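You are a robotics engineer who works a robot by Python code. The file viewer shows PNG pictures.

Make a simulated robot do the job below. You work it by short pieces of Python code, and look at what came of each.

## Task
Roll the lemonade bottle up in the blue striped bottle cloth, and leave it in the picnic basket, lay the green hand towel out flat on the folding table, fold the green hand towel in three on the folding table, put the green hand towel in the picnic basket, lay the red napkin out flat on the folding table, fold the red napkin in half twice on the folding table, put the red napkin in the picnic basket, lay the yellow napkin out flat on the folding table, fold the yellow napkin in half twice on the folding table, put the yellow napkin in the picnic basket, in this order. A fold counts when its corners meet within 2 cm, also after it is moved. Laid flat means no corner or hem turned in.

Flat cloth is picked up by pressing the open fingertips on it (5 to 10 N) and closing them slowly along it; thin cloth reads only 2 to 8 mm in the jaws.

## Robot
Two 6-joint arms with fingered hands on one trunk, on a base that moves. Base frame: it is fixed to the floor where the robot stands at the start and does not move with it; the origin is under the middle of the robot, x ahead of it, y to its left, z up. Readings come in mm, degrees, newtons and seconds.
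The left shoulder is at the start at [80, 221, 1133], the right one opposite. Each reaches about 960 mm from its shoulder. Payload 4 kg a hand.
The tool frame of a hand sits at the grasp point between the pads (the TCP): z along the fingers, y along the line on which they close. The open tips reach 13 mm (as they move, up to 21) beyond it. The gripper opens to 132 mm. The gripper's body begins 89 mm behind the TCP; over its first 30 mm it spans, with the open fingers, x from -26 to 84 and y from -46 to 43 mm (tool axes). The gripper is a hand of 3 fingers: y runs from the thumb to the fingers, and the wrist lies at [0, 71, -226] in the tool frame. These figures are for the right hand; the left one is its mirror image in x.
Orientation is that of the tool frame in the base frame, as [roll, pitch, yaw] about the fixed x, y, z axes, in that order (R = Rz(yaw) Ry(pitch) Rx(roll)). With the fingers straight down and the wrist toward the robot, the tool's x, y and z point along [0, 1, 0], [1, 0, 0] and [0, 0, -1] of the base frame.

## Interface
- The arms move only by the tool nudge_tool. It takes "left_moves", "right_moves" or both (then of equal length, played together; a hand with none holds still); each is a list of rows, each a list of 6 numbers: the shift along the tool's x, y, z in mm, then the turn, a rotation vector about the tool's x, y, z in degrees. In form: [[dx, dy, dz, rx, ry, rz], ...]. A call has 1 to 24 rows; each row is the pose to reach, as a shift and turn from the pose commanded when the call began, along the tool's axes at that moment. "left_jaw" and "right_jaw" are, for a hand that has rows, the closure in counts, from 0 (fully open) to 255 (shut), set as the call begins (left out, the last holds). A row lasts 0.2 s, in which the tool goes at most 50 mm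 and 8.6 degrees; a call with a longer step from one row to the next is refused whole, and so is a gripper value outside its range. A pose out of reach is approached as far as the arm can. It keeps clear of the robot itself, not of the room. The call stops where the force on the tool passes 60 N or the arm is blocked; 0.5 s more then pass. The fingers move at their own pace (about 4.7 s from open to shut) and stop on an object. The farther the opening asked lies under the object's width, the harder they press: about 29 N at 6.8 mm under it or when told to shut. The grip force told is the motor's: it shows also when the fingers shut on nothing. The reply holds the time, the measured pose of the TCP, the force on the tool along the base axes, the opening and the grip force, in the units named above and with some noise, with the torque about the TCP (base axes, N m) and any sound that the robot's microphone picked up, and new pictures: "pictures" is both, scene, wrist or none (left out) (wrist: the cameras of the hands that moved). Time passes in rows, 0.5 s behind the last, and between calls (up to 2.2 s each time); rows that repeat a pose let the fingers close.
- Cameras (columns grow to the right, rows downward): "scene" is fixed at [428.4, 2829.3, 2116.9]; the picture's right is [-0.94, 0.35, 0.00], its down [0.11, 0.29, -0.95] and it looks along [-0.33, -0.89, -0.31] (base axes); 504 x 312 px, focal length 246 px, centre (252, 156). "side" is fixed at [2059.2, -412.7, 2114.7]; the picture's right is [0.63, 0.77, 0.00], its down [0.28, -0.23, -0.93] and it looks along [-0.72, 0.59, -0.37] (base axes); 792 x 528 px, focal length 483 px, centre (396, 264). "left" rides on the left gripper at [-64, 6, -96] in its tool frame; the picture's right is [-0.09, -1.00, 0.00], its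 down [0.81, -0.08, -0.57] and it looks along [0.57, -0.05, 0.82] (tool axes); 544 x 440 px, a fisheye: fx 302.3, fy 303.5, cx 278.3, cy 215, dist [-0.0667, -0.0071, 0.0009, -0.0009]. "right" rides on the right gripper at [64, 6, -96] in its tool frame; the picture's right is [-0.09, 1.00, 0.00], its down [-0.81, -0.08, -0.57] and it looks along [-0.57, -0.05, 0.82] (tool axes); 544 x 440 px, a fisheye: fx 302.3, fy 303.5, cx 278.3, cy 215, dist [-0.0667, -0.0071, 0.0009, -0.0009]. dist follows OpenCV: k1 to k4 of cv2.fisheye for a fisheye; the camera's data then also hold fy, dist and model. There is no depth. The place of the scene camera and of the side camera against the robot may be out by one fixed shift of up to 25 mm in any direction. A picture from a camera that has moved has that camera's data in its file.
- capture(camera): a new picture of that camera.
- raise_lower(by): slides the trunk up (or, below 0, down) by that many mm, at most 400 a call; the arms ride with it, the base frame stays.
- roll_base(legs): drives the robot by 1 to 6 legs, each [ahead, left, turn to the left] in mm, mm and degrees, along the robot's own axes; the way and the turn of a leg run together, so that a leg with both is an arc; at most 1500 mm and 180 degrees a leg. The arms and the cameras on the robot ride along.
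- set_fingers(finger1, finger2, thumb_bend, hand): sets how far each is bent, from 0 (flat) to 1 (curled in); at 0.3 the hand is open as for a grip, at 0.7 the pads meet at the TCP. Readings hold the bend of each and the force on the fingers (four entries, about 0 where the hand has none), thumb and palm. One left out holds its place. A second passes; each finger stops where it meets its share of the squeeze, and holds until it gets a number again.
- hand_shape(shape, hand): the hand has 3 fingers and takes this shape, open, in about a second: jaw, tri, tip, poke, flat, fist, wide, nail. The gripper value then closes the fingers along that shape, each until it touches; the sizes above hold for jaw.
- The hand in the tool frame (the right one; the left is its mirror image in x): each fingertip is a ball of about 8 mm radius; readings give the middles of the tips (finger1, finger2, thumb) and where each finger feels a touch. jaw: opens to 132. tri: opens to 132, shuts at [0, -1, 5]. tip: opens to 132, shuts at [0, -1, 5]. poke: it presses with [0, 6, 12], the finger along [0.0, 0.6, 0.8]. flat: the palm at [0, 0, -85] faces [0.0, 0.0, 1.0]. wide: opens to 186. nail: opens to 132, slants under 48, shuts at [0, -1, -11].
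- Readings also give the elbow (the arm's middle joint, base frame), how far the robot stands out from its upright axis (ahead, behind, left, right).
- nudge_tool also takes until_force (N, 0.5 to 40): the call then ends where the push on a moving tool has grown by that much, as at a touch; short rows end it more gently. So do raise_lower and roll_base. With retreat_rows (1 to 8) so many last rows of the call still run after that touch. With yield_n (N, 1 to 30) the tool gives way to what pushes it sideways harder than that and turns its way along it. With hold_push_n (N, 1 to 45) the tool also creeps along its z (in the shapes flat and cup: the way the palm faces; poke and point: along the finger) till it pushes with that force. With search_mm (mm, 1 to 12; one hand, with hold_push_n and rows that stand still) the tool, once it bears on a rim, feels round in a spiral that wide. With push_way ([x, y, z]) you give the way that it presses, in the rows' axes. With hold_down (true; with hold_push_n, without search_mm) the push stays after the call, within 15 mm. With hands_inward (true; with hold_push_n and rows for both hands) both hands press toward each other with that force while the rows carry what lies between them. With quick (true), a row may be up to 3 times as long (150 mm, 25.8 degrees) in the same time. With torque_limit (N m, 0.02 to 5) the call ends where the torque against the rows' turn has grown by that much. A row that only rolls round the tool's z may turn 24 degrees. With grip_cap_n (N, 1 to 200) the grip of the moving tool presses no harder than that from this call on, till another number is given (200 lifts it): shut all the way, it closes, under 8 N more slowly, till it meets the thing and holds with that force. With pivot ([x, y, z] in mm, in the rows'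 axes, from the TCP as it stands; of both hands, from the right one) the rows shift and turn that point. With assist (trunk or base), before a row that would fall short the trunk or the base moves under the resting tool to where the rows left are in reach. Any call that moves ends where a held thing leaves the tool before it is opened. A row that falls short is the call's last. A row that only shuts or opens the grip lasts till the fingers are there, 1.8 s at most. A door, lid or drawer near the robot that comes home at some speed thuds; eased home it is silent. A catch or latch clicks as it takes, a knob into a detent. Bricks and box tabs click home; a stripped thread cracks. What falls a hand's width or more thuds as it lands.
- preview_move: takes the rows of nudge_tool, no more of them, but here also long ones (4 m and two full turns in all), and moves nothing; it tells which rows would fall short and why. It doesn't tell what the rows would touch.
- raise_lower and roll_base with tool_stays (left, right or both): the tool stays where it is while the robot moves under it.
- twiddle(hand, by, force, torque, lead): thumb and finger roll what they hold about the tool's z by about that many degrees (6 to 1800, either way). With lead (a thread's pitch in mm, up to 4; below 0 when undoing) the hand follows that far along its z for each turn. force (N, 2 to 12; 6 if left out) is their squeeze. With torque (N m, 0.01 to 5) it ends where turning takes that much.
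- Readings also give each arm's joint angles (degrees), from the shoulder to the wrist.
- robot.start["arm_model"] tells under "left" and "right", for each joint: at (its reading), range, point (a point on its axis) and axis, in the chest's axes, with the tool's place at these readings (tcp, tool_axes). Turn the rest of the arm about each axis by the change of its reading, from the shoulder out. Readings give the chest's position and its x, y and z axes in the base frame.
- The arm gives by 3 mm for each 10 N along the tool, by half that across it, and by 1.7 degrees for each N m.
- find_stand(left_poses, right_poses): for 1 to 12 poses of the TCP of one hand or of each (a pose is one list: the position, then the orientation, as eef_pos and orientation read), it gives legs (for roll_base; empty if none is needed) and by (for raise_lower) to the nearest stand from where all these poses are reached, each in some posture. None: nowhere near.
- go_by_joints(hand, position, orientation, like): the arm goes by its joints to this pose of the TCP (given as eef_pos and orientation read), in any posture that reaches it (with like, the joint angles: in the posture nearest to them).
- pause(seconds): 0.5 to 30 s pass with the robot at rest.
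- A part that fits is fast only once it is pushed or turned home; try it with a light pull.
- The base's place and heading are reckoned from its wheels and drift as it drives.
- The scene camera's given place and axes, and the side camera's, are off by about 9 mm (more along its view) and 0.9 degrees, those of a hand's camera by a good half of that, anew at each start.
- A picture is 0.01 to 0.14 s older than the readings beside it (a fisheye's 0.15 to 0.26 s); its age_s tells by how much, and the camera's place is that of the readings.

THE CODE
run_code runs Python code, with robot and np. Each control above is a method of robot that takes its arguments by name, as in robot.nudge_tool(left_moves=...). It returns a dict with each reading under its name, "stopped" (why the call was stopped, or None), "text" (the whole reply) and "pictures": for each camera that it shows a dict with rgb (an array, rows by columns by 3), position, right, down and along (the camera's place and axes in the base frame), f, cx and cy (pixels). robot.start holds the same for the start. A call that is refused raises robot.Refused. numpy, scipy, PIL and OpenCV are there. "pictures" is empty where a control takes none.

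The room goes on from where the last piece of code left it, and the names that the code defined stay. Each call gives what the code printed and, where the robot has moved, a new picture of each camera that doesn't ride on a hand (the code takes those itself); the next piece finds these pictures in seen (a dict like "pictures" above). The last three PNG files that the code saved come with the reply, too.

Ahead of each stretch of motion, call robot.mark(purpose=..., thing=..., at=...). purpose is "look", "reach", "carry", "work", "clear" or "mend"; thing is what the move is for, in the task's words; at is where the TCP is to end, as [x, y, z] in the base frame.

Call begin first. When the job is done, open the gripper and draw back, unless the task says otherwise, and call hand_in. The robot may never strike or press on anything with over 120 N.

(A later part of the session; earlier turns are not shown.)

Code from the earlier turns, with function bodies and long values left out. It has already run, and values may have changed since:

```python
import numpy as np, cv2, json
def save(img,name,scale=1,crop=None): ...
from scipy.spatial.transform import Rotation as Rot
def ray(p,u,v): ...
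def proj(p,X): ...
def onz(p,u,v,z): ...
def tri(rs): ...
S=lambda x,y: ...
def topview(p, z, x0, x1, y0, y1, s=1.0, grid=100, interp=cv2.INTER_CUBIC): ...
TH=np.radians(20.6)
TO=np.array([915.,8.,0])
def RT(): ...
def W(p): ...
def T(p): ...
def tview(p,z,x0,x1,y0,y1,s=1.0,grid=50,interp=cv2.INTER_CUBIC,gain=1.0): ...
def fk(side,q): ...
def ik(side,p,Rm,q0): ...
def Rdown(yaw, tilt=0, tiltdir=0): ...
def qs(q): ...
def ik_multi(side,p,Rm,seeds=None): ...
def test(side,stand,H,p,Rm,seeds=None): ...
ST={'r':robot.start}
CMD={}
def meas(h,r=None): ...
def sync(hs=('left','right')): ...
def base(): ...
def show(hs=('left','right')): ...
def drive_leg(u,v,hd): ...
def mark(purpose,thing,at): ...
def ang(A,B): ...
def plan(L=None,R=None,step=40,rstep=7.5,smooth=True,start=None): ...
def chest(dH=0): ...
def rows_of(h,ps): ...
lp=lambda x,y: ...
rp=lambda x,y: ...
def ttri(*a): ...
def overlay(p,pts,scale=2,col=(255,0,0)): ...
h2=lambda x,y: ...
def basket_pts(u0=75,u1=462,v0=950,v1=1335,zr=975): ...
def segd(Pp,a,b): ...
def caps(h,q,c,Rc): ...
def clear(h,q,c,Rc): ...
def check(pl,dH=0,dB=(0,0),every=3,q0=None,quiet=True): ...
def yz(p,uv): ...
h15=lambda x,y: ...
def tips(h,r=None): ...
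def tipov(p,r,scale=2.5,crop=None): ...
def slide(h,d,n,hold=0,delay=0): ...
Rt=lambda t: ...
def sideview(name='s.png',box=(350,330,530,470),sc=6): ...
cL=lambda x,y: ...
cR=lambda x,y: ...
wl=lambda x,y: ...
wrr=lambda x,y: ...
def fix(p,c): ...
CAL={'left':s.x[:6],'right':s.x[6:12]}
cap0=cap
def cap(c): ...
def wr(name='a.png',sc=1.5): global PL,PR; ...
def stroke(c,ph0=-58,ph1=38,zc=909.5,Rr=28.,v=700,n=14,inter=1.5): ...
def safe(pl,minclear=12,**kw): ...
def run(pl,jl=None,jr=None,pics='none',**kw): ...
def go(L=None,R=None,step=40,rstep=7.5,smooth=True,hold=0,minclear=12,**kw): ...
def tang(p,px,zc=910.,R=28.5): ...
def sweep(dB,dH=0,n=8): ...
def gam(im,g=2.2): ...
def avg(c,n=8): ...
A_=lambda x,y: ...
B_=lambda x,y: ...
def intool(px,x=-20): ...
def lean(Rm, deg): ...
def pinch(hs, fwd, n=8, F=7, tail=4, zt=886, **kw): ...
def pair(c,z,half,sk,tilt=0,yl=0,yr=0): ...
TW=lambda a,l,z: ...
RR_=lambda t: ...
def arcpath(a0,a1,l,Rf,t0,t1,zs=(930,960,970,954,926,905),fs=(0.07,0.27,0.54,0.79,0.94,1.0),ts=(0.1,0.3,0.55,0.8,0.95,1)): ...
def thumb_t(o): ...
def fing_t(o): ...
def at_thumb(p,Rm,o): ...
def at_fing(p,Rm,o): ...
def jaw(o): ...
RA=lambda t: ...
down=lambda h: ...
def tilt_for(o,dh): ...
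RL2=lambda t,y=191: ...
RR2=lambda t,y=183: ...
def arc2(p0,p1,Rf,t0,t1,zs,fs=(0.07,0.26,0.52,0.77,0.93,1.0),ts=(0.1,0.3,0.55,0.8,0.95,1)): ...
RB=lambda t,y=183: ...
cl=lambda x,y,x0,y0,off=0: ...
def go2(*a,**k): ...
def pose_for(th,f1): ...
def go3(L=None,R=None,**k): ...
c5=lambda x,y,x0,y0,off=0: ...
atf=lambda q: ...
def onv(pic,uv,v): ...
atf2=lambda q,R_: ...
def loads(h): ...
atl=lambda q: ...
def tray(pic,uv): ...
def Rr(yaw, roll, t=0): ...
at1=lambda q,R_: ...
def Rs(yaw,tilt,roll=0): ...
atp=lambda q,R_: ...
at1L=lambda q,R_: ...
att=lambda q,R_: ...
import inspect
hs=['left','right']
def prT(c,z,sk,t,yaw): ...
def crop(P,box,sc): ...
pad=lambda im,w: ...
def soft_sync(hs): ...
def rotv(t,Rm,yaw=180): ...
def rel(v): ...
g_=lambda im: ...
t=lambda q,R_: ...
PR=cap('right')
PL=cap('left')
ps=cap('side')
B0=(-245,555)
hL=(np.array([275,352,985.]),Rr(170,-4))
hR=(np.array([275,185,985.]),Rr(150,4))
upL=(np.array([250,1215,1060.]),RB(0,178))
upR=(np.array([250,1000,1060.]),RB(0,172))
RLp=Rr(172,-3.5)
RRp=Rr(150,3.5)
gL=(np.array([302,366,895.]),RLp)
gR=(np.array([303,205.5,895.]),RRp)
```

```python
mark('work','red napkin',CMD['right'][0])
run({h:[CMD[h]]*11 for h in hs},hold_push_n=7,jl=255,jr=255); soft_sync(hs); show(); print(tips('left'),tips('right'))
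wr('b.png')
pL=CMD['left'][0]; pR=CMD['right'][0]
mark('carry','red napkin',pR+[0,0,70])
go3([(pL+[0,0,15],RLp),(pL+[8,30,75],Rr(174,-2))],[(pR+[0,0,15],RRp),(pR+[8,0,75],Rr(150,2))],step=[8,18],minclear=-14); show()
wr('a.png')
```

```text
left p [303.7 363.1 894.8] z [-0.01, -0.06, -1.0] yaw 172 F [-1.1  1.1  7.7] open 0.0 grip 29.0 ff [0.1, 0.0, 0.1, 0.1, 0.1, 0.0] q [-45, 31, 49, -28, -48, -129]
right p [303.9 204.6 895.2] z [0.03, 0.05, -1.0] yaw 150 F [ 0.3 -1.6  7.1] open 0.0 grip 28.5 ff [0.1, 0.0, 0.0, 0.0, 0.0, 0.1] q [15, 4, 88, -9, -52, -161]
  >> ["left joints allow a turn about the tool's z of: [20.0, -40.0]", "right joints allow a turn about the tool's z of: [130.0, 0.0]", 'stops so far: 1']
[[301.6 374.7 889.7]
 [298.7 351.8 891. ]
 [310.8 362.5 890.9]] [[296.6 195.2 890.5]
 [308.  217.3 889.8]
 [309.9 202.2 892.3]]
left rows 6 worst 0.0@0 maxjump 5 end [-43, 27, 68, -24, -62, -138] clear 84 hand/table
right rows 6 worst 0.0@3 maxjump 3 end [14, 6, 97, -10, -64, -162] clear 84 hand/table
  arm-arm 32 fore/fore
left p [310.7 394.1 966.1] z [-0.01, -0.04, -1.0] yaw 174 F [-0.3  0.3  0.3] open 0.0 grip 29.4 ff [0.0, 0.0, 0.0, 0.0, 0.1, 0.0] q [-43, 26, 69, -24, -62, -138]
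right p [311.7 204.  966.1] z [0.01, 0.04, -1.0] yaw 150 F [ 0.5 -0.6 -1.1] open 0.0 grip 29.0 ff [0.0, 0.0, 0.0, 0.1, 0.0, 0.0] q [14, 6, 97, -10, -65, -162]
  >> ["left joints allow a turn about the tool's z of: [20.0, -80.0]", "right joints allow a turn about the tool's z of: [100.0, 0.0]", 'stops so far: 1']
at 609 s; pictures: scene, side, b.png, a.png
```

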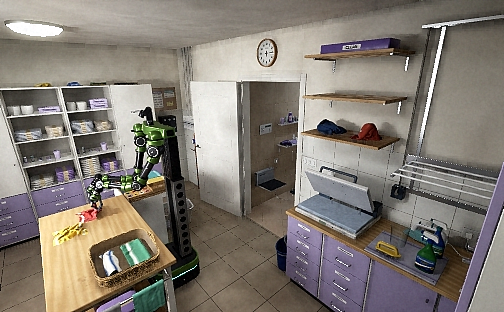

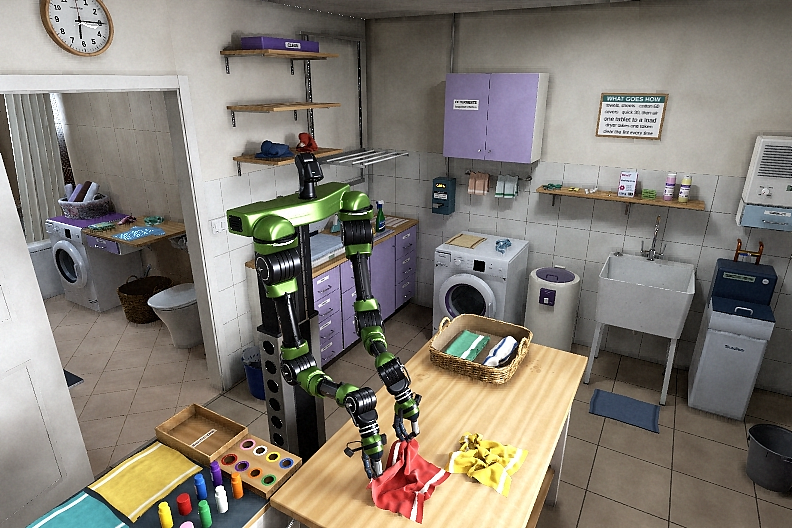

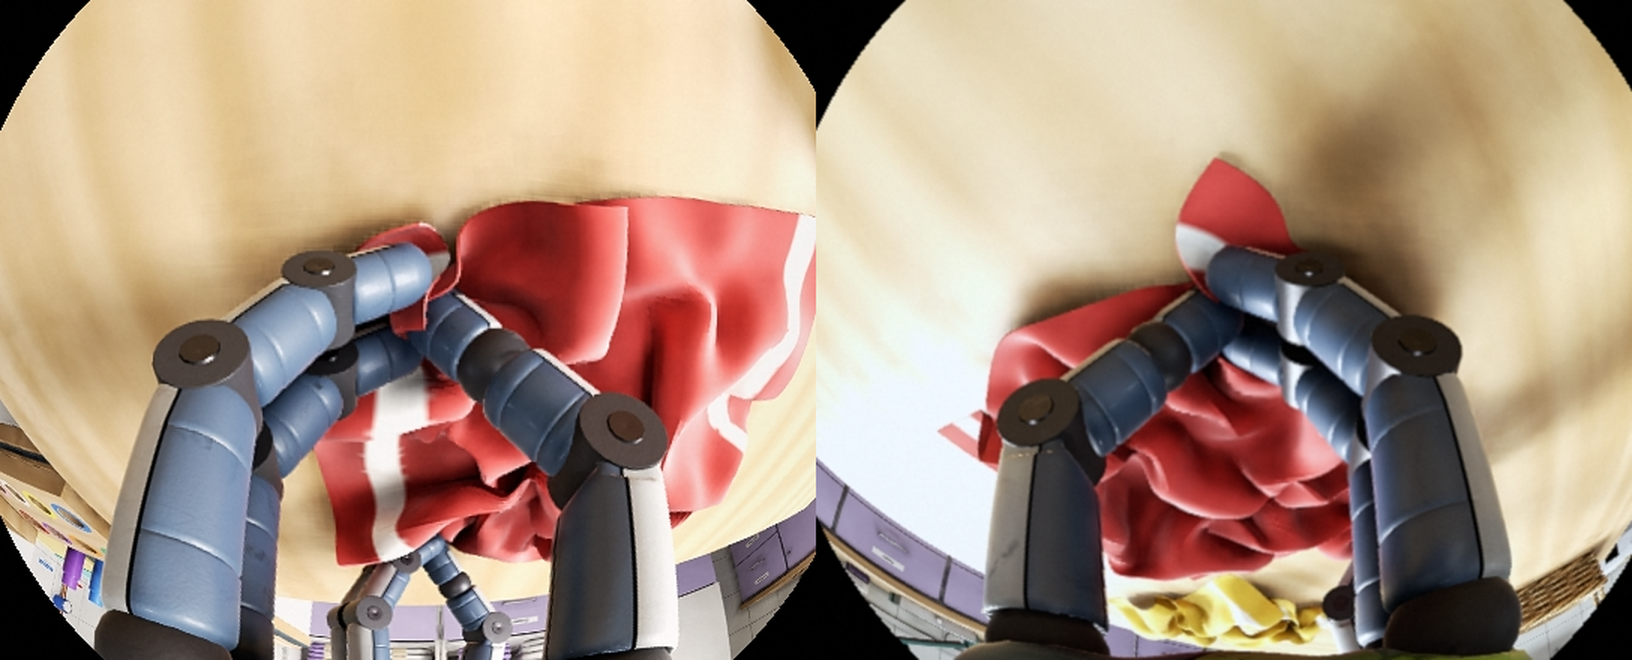

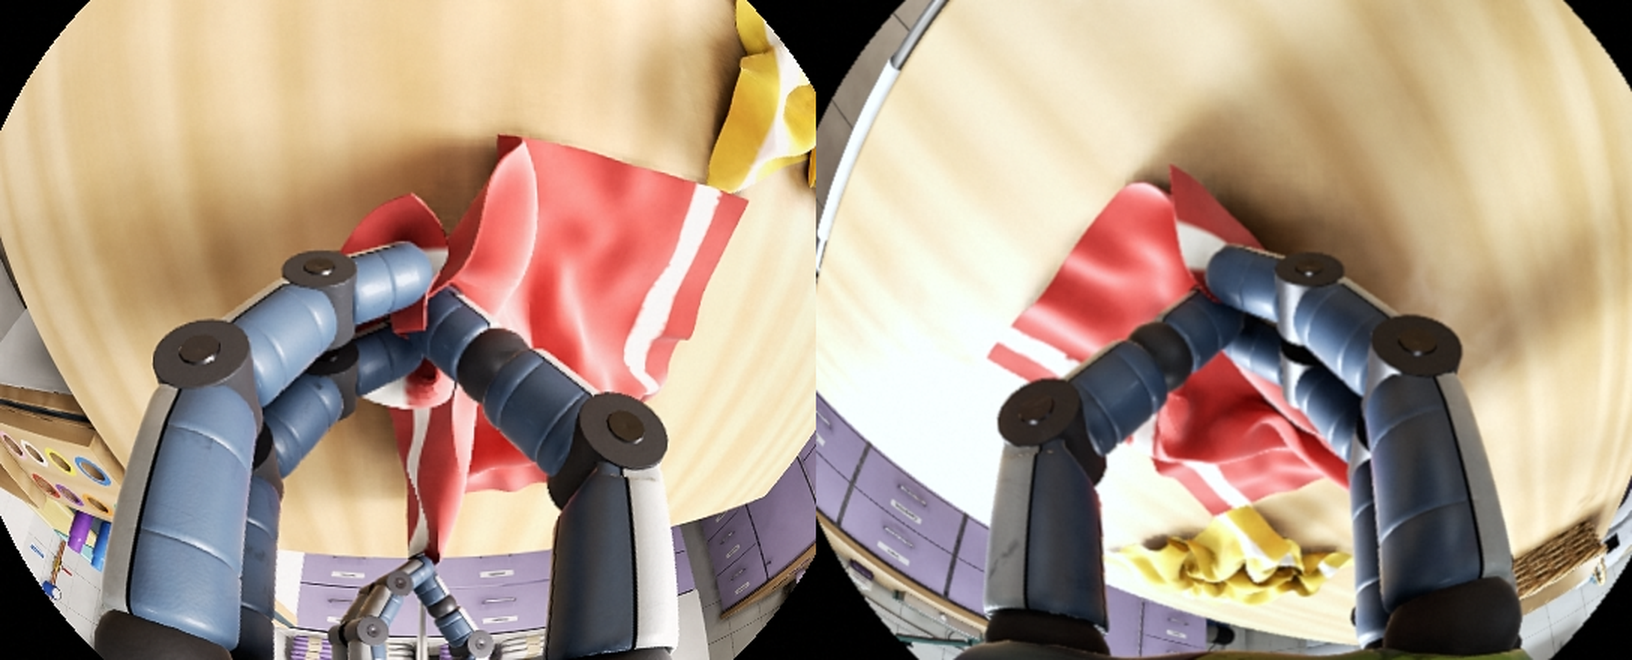

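```python
def prN(c,z,half,sk,yl,yr,t=0):
    n=np.array([-np.sin(np.radians(sk)),np.cos(np.radians(sk))]); c=np.array(c,float)
    return (np.r_[c+half*n,z],Rdown(180+sk+yl,t,sk)),(np.r_[c-half*n,z],Rdown(180+sk+yr,t,sk))
W_=[prN((325,315),1050,99,0,-6,-30,2),prN((330,360),1130,102,3,-6,-30,5),prN((330,470),1165,103,10,-6,-30,6)]
mark('carry','red napkin',W_[-1][1][0])
go3([w[0] for w in W_],[w[1] for w in W_],step=28); show()
wr('a.png'); sideview('s.png',(330,340,530,520),5)
```

```text
left rows 11 worst 0.0@5 maxjump 5 end [-30, 19, 113, -24, -92, -157] clear 179 hand/table
right rows 11 worst 0.0@0 maxjump 4 end [-7, 17, 116, -17, -91, -158] clear 179 hand/table
  arm-arm 46 fore/fore
left p [ 310.9  571.9 1164.5] z [0.1, 0.02, -1.0] yaw -176 F [-0.5 -0.2  0.6] open 0.0 grip 29.2 ff [0.0, 0.0, 0.1, 0.0, 0.0, 0.0] q [-30, 19, 114, -24, -92, -157]
right p [ 348.8  368.  1164.1] z [0.1, 0.02, -1.0] yaw 160 F [ 0.3 -0.7 -0.4] open 0.0 grip 29.0 ff [0.0, 0.0, 0.0, 0.0, 0.1, 0.0] q [-7, 18, 116, -17, -92, -158]
  >> ["left joints allow a turn about the tool's z of: [10.0, -50.0]", "right joints allow a turn about the tool's z of: [50.0, -10.0]", 'stops so far: 1']
at 613 s; pictures: scene, side, a.png, s.png
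```

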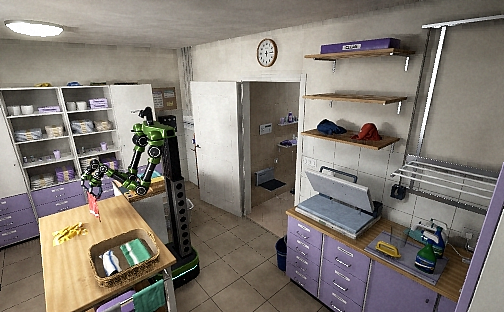

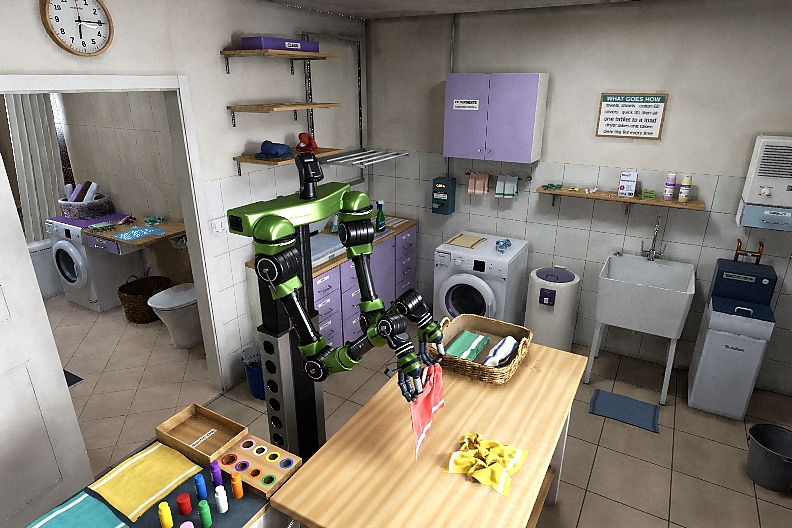

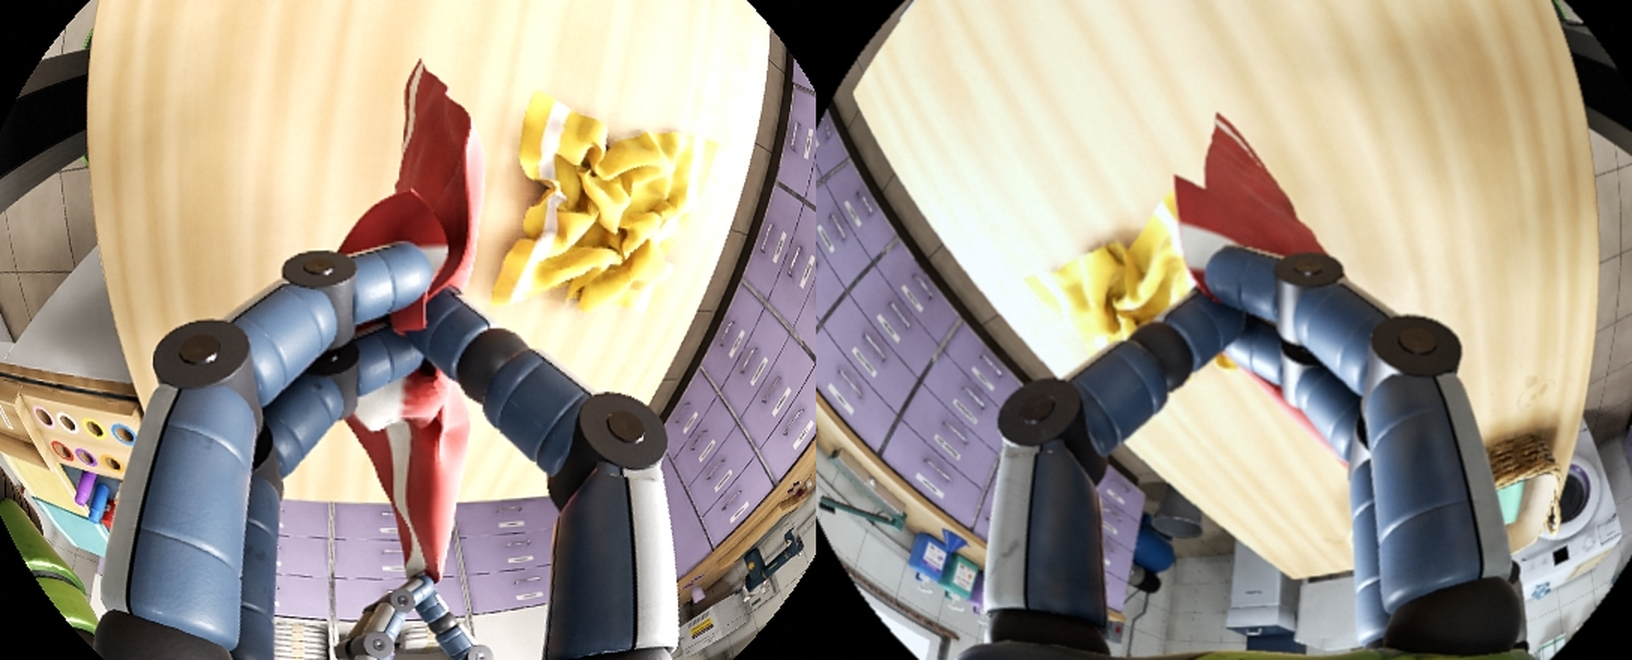

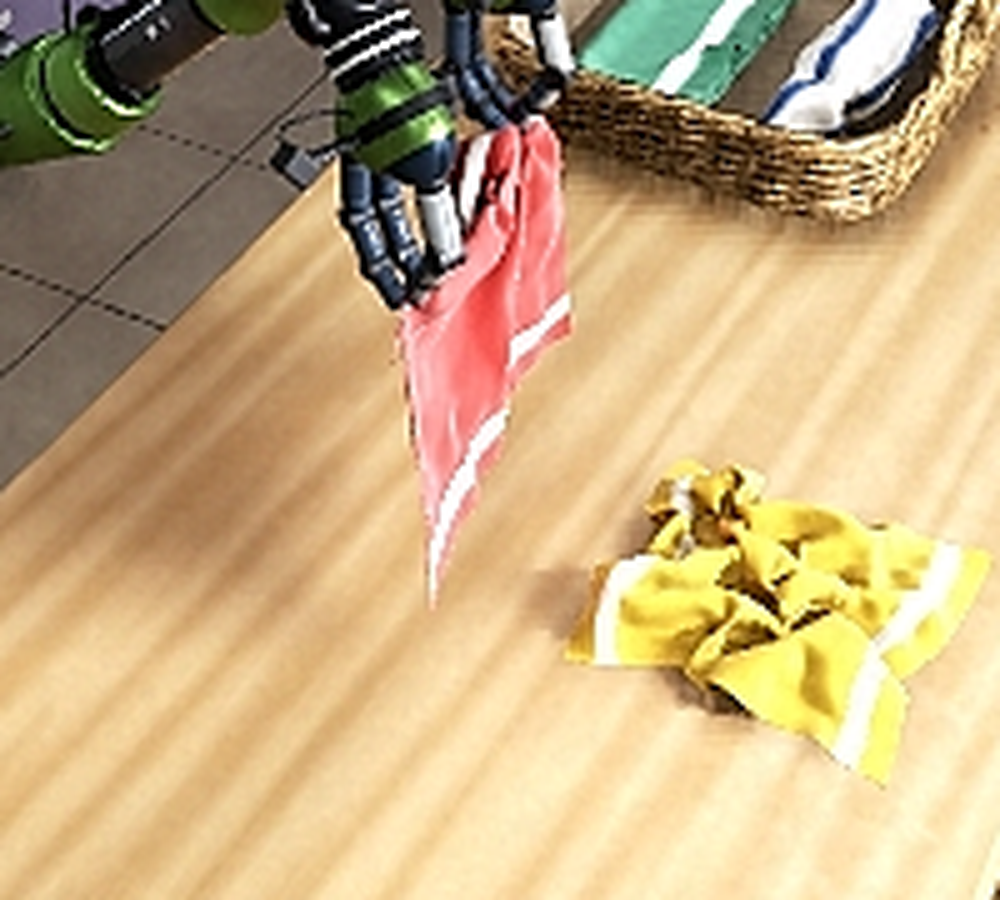

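```python
ps=cap('side'); ps['rgb']=avg('side',12); pc_=cap('scene'); pc_['rgb']=avg('scene',12)
PL['rgb']=avg('left',6)
sd=lambda x,y:(330+x/5-0.5,340+y/5-0.5)
print('BL',ttri((PL,wl(421,60)),(ps,sd(570,332))),'BR',ttri((PR,wrr(1218,113)),(ps,sd(433,607))))
print('tipL by side',proj(ps,W(meas('left')[0])),'tipR',proj(ps,W(meas('right')[0])),'seen L',sd(520,115),'R',sd(412,300))
save(g_(crop(PL,(200,180,360,410),5)),'a.png')
save(np.hstack([crop(ps,(395,345,465,470),7),crop(pc_,(70,165,130,230),12)[:875] if False else np.pad(crop(pc_,(70,165,130,230),12),((0,875-780),(0,0),(0,0)))]),'b.png')
```

```text
BL (array([321.2, 632.3, 942.3]), array([4.7, 4.7])) BR (array([364.6, 344. , 934.8]), array([12.2, 12.2]))
tipL by side [437.7 362.5] tipR [420.6 396.4] seen L (433.5, 362.5) R (411.9, 399.5)
at 613 s; pictures: a.png, b.png
```

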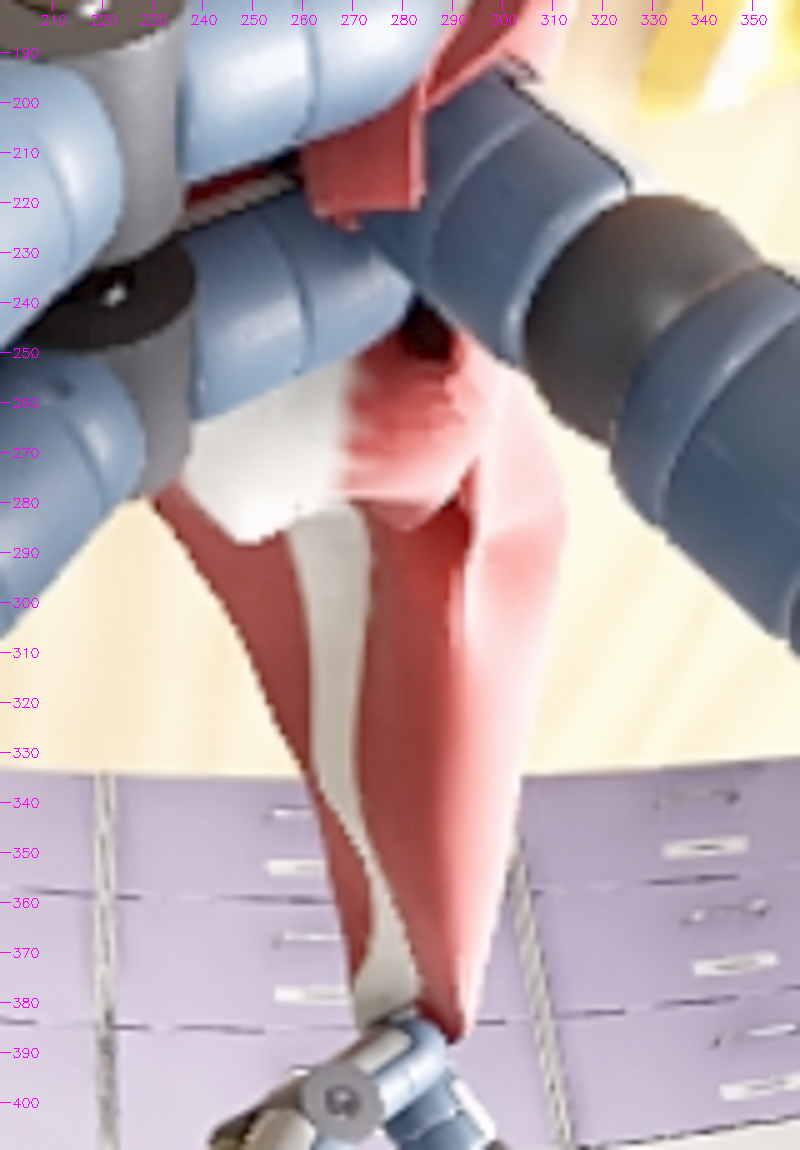

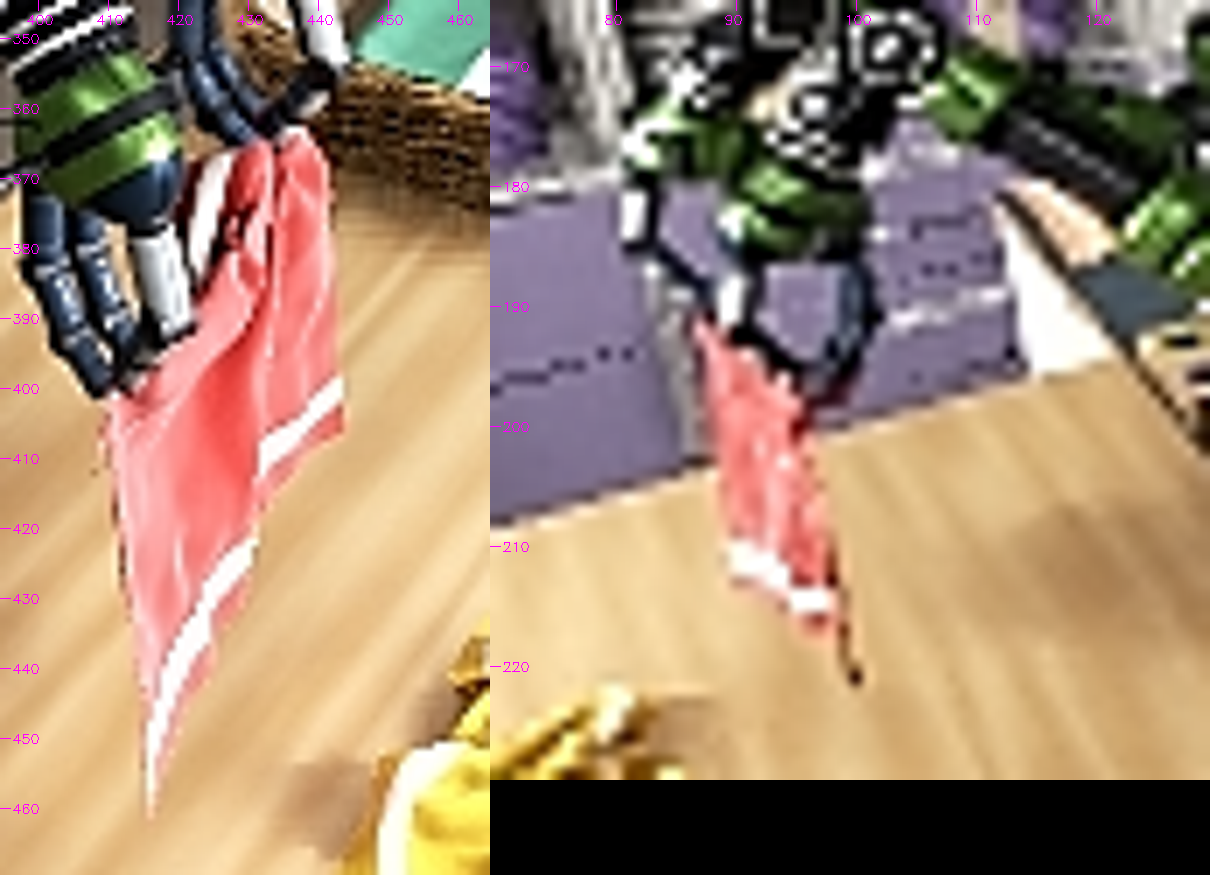

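```python
PR['rgb']=avg('right',4)
save(np.hstack([tview(PL,882,-40,760,200,1000,1.0,50),tview(PR,882,-40,760,200,1000,1.0,50)]),'a.png')
```

```text
at 613 s; pictures: a.png
```

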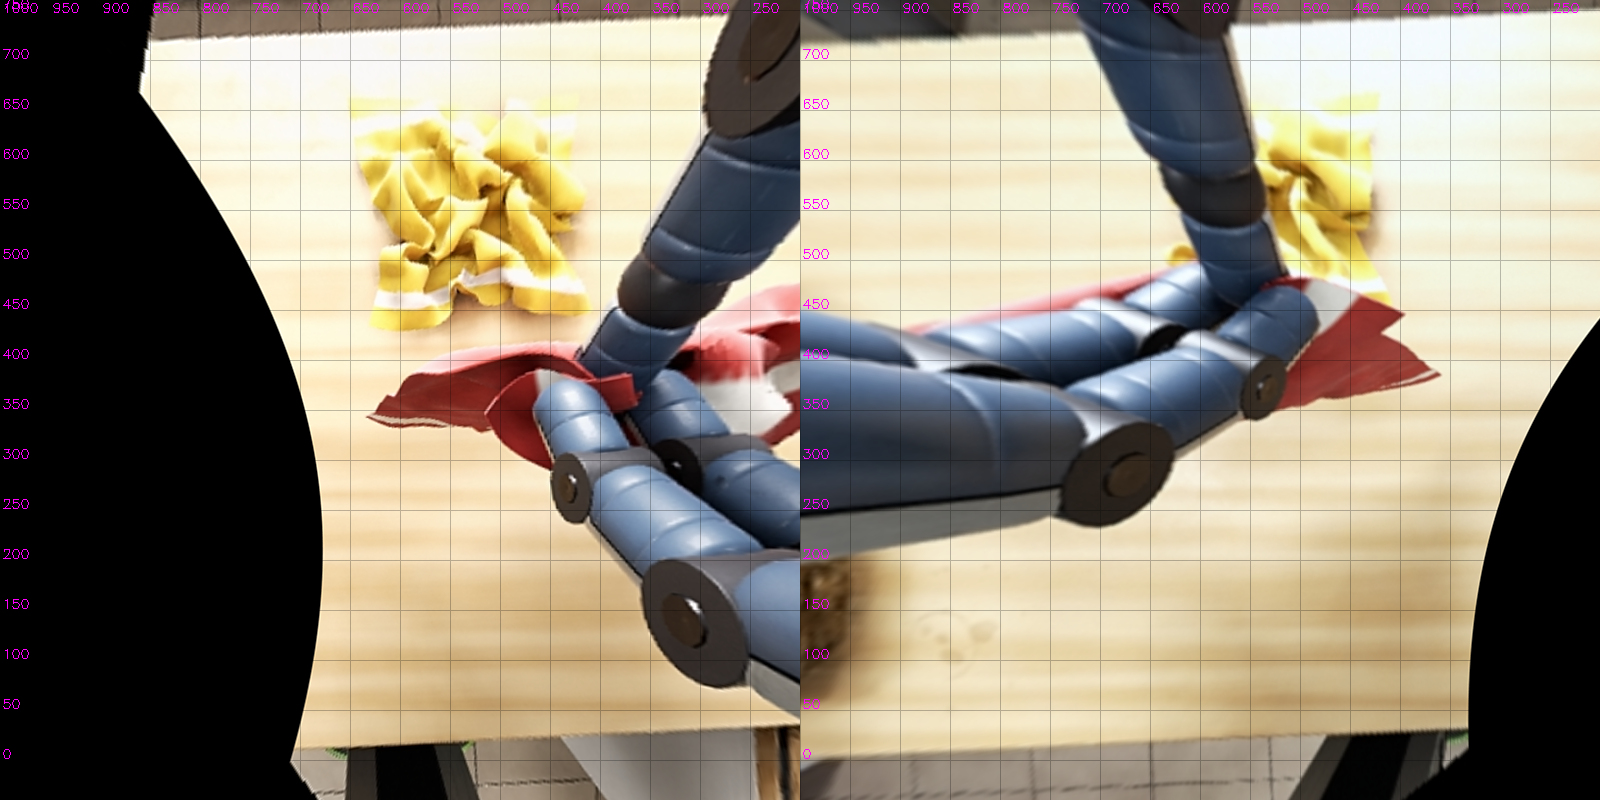

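```python
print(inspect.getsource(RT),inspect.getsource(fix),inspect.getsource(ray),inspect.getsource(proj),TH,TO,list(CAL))
TH0,TO0=TH,np.array(TO,float).copy()
Rz=lambda a:Rot.from_euler('z',a).as_matrix()
def recal(theta_deg,d):
    global TH,TO
    old={h:(W(CMD[h][0]),RT()@CMD[h][1]) for h in CMD}
    TH=TH+np.radians(theta_deg); TO=np.array(TO,float)-Rz(TH)@np.r_[d,0]
    for h in CMD: CMD[h]=(T(old[h][0]),RT().T@old[h][1])
recal(2.68,(-39.7,2))
print(base(),CMD['left'][0],meas('left')[0])
```

```text
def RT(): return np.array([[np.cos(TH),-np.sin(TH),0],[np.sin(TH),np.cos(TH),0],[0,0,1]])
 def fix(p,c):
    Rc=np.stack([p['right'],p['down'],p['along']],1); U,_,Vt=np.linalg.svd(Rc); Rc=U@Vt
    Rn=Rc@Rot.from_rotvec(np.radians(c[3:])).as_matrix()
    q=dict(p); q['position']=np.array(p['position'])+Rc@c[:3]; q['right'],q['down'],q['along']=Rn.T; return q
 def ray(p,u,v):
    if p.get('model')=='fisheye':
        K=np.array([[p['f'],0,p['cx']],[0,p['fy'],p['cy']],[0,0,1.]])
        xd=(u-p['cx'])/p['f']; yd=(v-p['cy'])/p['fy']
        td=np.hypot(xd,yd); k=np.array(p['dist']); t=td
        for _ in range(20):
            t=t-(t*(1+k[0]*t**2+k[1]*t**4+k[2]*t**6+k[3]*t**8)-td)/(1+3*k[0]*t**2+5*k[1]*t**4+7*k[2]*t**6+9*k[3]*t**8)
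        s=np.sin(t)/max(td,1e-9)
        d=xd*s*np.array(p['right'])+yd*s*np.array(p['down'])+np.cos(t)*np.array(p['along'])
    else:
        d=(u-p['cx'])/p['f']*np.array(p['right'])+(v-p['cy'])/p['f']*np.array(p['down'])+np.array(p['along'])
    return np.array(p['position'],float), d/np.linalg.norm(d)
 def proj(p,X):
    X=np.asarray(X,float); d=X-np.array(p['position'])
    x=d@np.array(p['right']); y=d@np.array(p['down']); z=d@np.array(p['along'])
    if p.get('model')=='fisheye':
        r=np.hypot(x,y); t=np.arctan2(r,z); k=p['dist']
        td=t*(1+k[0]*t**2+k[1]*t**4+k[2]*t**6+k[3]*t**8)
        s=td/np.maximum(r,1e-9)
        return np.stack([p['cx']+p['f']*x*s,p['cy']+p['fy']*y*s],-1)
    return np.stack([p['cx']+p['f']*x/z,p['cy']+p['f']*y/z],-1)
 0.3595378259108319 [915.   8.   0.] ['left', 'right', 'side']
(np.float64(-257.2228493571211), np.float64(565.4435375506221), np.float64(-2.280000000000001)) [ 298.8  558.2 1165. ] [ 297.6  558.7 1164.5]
at 613 s; pictures: none, as the robot has not moved
```

```python
_cap_old=cap
def cap(c):
    p=cap0(c); p=fix(p,CAL[c]) if c in CAL else dict(p)
    if c in('side','scene'):
        M=Rz(TH-TH0); p['position']=M@(np.array(p['position'],float)-TO0)+TO
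        for k in('right','down','along'): p[k]=M@np.array(p[k],float)
    return p
cN=np.array([205,640.]); skN=8; dN=np.array([np.cos(np.radians(skN)),np.sin(np.radians(skN))])
S=lambda s:cN+s*dN
W_=[prN((355,570),1160,112,8,-1,-30,8),prN(S(183),1140,116,8,3,-30,10),prN(S(168),1108,116,8,3,-30,12),prN(S(115),1075,116,8,2,-30,14),prN(S(40),1015,116,8,-1,-30,14),prN(S(-35),955,116,8,-5,-30,10),prN(S(-80),922,116,8,-7,-30,3)]
mark('carry','red napkin',W_[-1][1][0])
go3([w[0] for w in W_[:2]],[w[1] for w in W_[:2]],step=[25,18]); show()
wr('b.png')
go3([w[0] for w in W_[2:]],[w[1] for w in W_[2:]],step=[14,18,20,20,14],minclear=5); show()
wr('a.png'); sideview('s.png',(350,360,510,470),6)
```

```text
left rows 12 worst 0.0@8 maxjump 3 end [-1, 15, 113, -11, -79, -168] clear 188 elbow/basket
right rows 12 worst 0.0@11 maxjump 3 end [-28, 30, 90, -31, -81, -137] clear 211 elbow/table
  arm-arm 61 fore/fore
left p [ 368.1  781.1 1139.6] z [0.17, 0.03, -0.98] yaw -169 F [-0.6 -0.6  0.4] open 0.0 grip 29.1 ff [0.0, 0.0, 0.1, 0.1, 0.1, 0.0] q [-1, 15, 114, -11, -79, -169]
right p [ 403.7  549.2 1139.2] z [0.17, 0.02, -0.99] yaw 157 F [-0.1 -0.4 -1.4] open 0.0 grip 29.0 ff [0.0, 0.1, 0.0, 0.1, 0.0, 0.0] q [-27, 30, 91, -31, -82, -137]
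  >> ["left joints allow a turn about the tool's z of: [0.0, -80.0]", "right joints allow a turn about the tool's z of: [60.0, -30.0]", 'stops so far: 1']
left rows 20 worst 0.0@10 maxjump 3 end [-11, -28, 120, -13, -50, -162] clear 107 hand/table
right rows 20 worst 0.0@9 maxjump 3 end [-40, -10, 107, -37, -74, -116] clear 107 hand/table
  arm-arm 73 fore/fore
left p [107.1 744.2 922.7] z [0.05, 0.01, -1.0] yaw -179 F [-0.3  0.2  0.3] open 0.0 grip 29.3 ff [0.1, 0.0, 0.0, 0.0, 0.0, 0.0] q [-11, -28, 120, -13, -51, -162]
right p [141.8 514.2 922. ] z [0.04, 0.01, -1.0] yaw 158 F [ 0.4 -0.4  0.3] open 0.0 grip 29.1 ff [0.0, 0.0, 0.0, 0.0, 0.0, 0.0] q [-40, -10, 106, -36, -74, -116]
  >> ["left joints allow a turn about the tool's z of: [0.0, -100.0]", "right joints allow a turn about the tool's z of: [60.0, -40.0]", 'stops so far: 1']
at 622 s; pictures: scene, side, b.png, a.png, s.png
```

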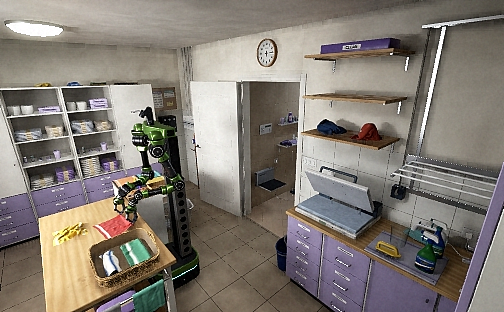

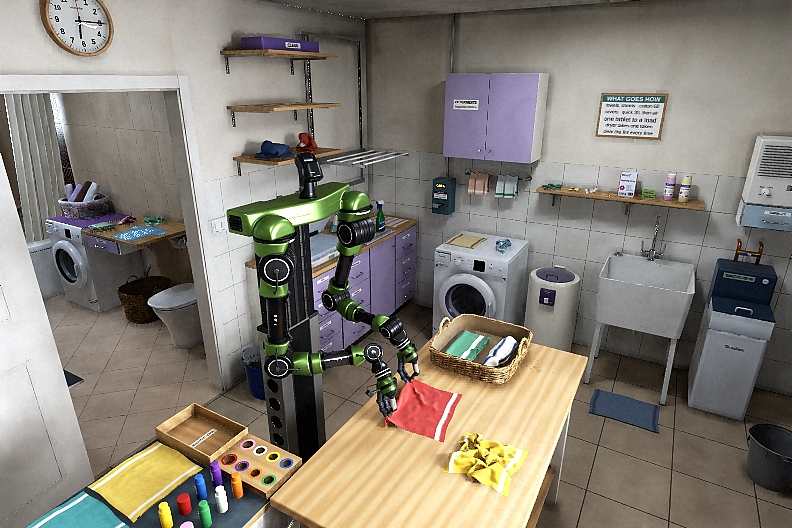

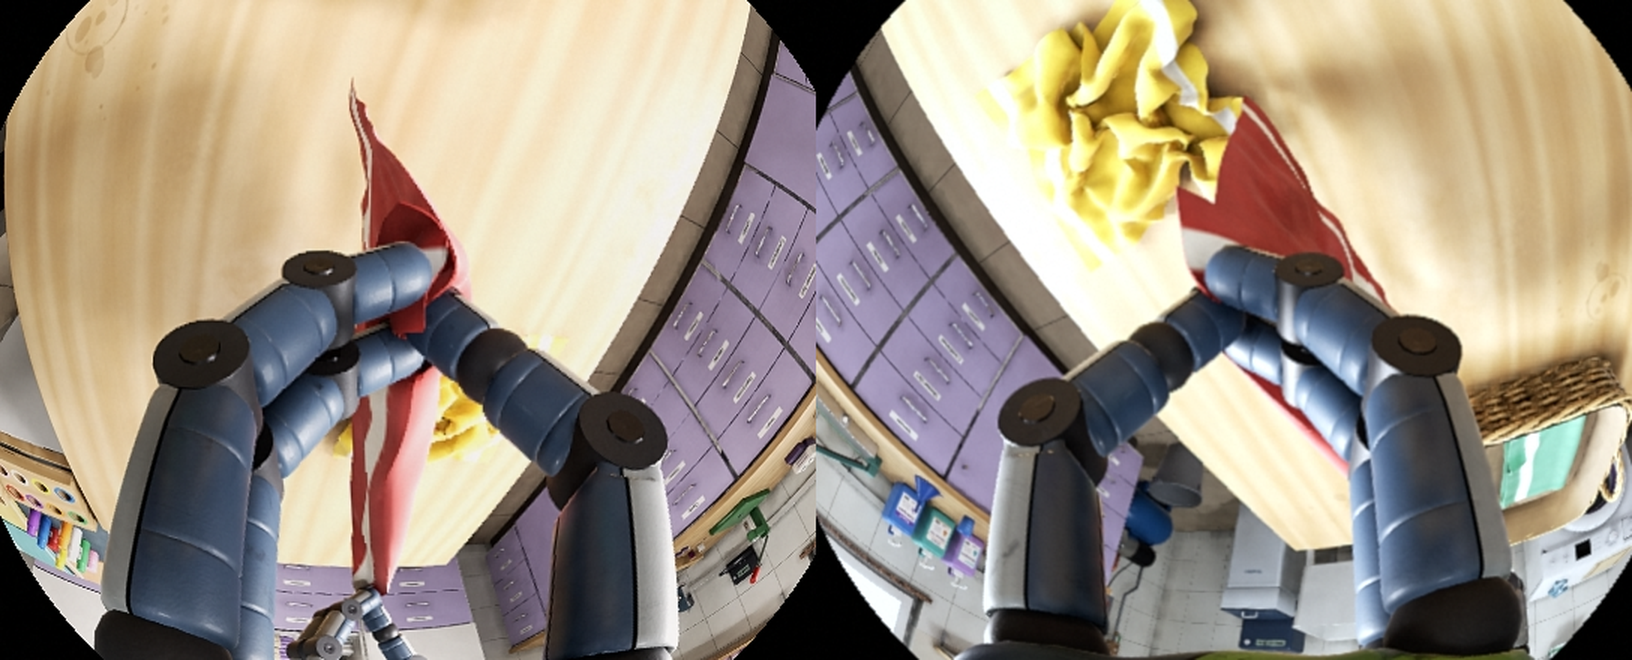

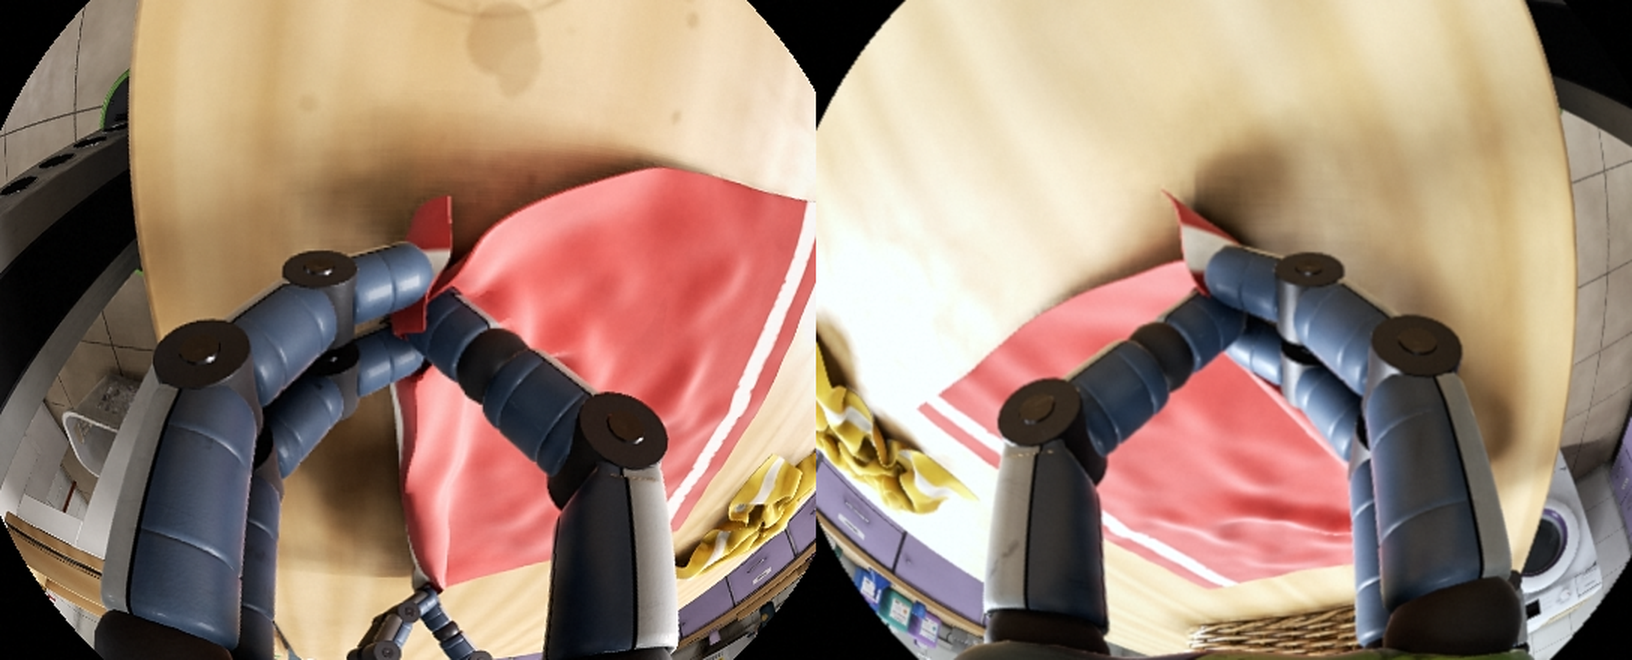

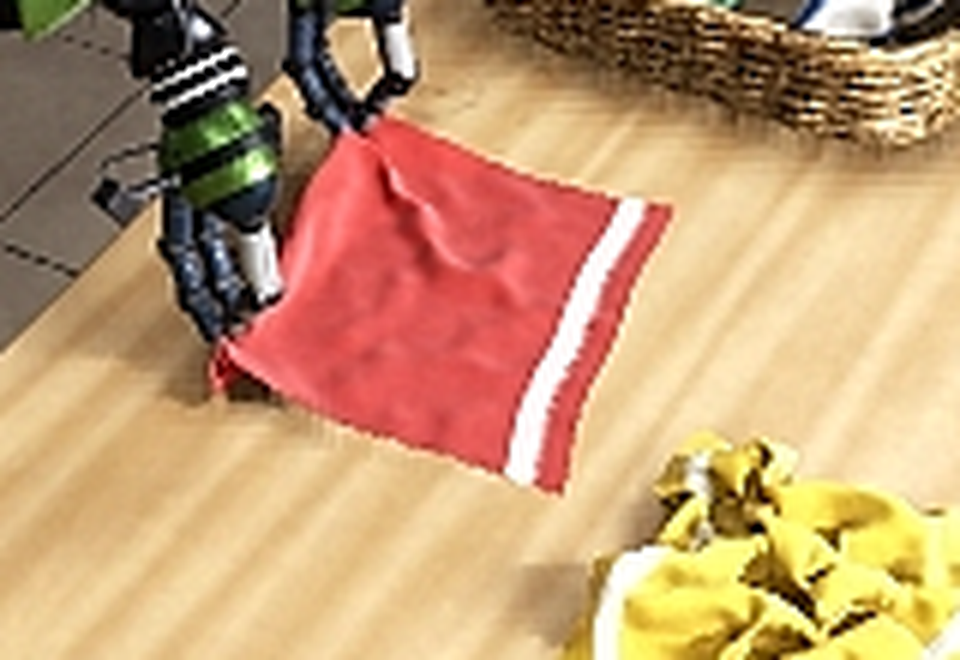

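```python
W_=[prN(S(-72),929,117,8,-7,-30,0),prN(S(-57),921,117,8,-7.5,-30,-1),prN(S(-44),908,117,8,-8,-30,0),prN(S(-37),899,117,8,-8,-30,0)]
mark('carry','red napkin',W_[-1][1][0])
go3([w[0] for w in W_],[w[1] for w in W_],step=7,minclear=-14); show(); print(tips('left'),tips('right'))
wr('a.png'); sideview('s.png',(350,360,510,470),6)
```

```text
left rows 9 worst 0.0@3 maxjump 3 end [-6, -20, 111, -7, -52, -170] clear 84 hand/table
right rows 9 worst 0.0@7 maxjump 3 end [-36, -3, 96, -34, -71, -120] clear 84 hand/table
  arm-arm 87 fore/fore
left p [149.5 750.9 899.9] z [-0.01, 0.0, -1.0] yaw -180 F [-0.7 -0.1  1.2] open 0.0 grip 28.9 ff [0.0, 0.1, 0.0, 0.0, 0.0, 0.0] q [-6, -20, 112, -7, -52, -170]
right p [184.8 518.8 899. ] z [-0.01, 0.01, -1.0] yaw 158 F [-0.7 -0.1  1.6] open 0.0 grip 29.2 ff [0.0, 0.0, 0.0, 0.0, 0.1, 0.0] q [-36, -3, 96, -34, -72, -120]
  >> ["left joints allow a turn about the tool's z of: [0.0, -110.0]", "right joints allow a turn about the tool's z of: [70.0, -40.0]", 'stops so far: 1']
[[145.7 762.4 895.6]
 [146.2 739.3 895.4]
 [155.6 750.2 897.2]] [[178.7 508.3 895.1]
 [185.1 531.2 892.7]
 [189.1 516.9 895.8]]
at 624 s; pictures: scene, side, a.png, s.png
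```

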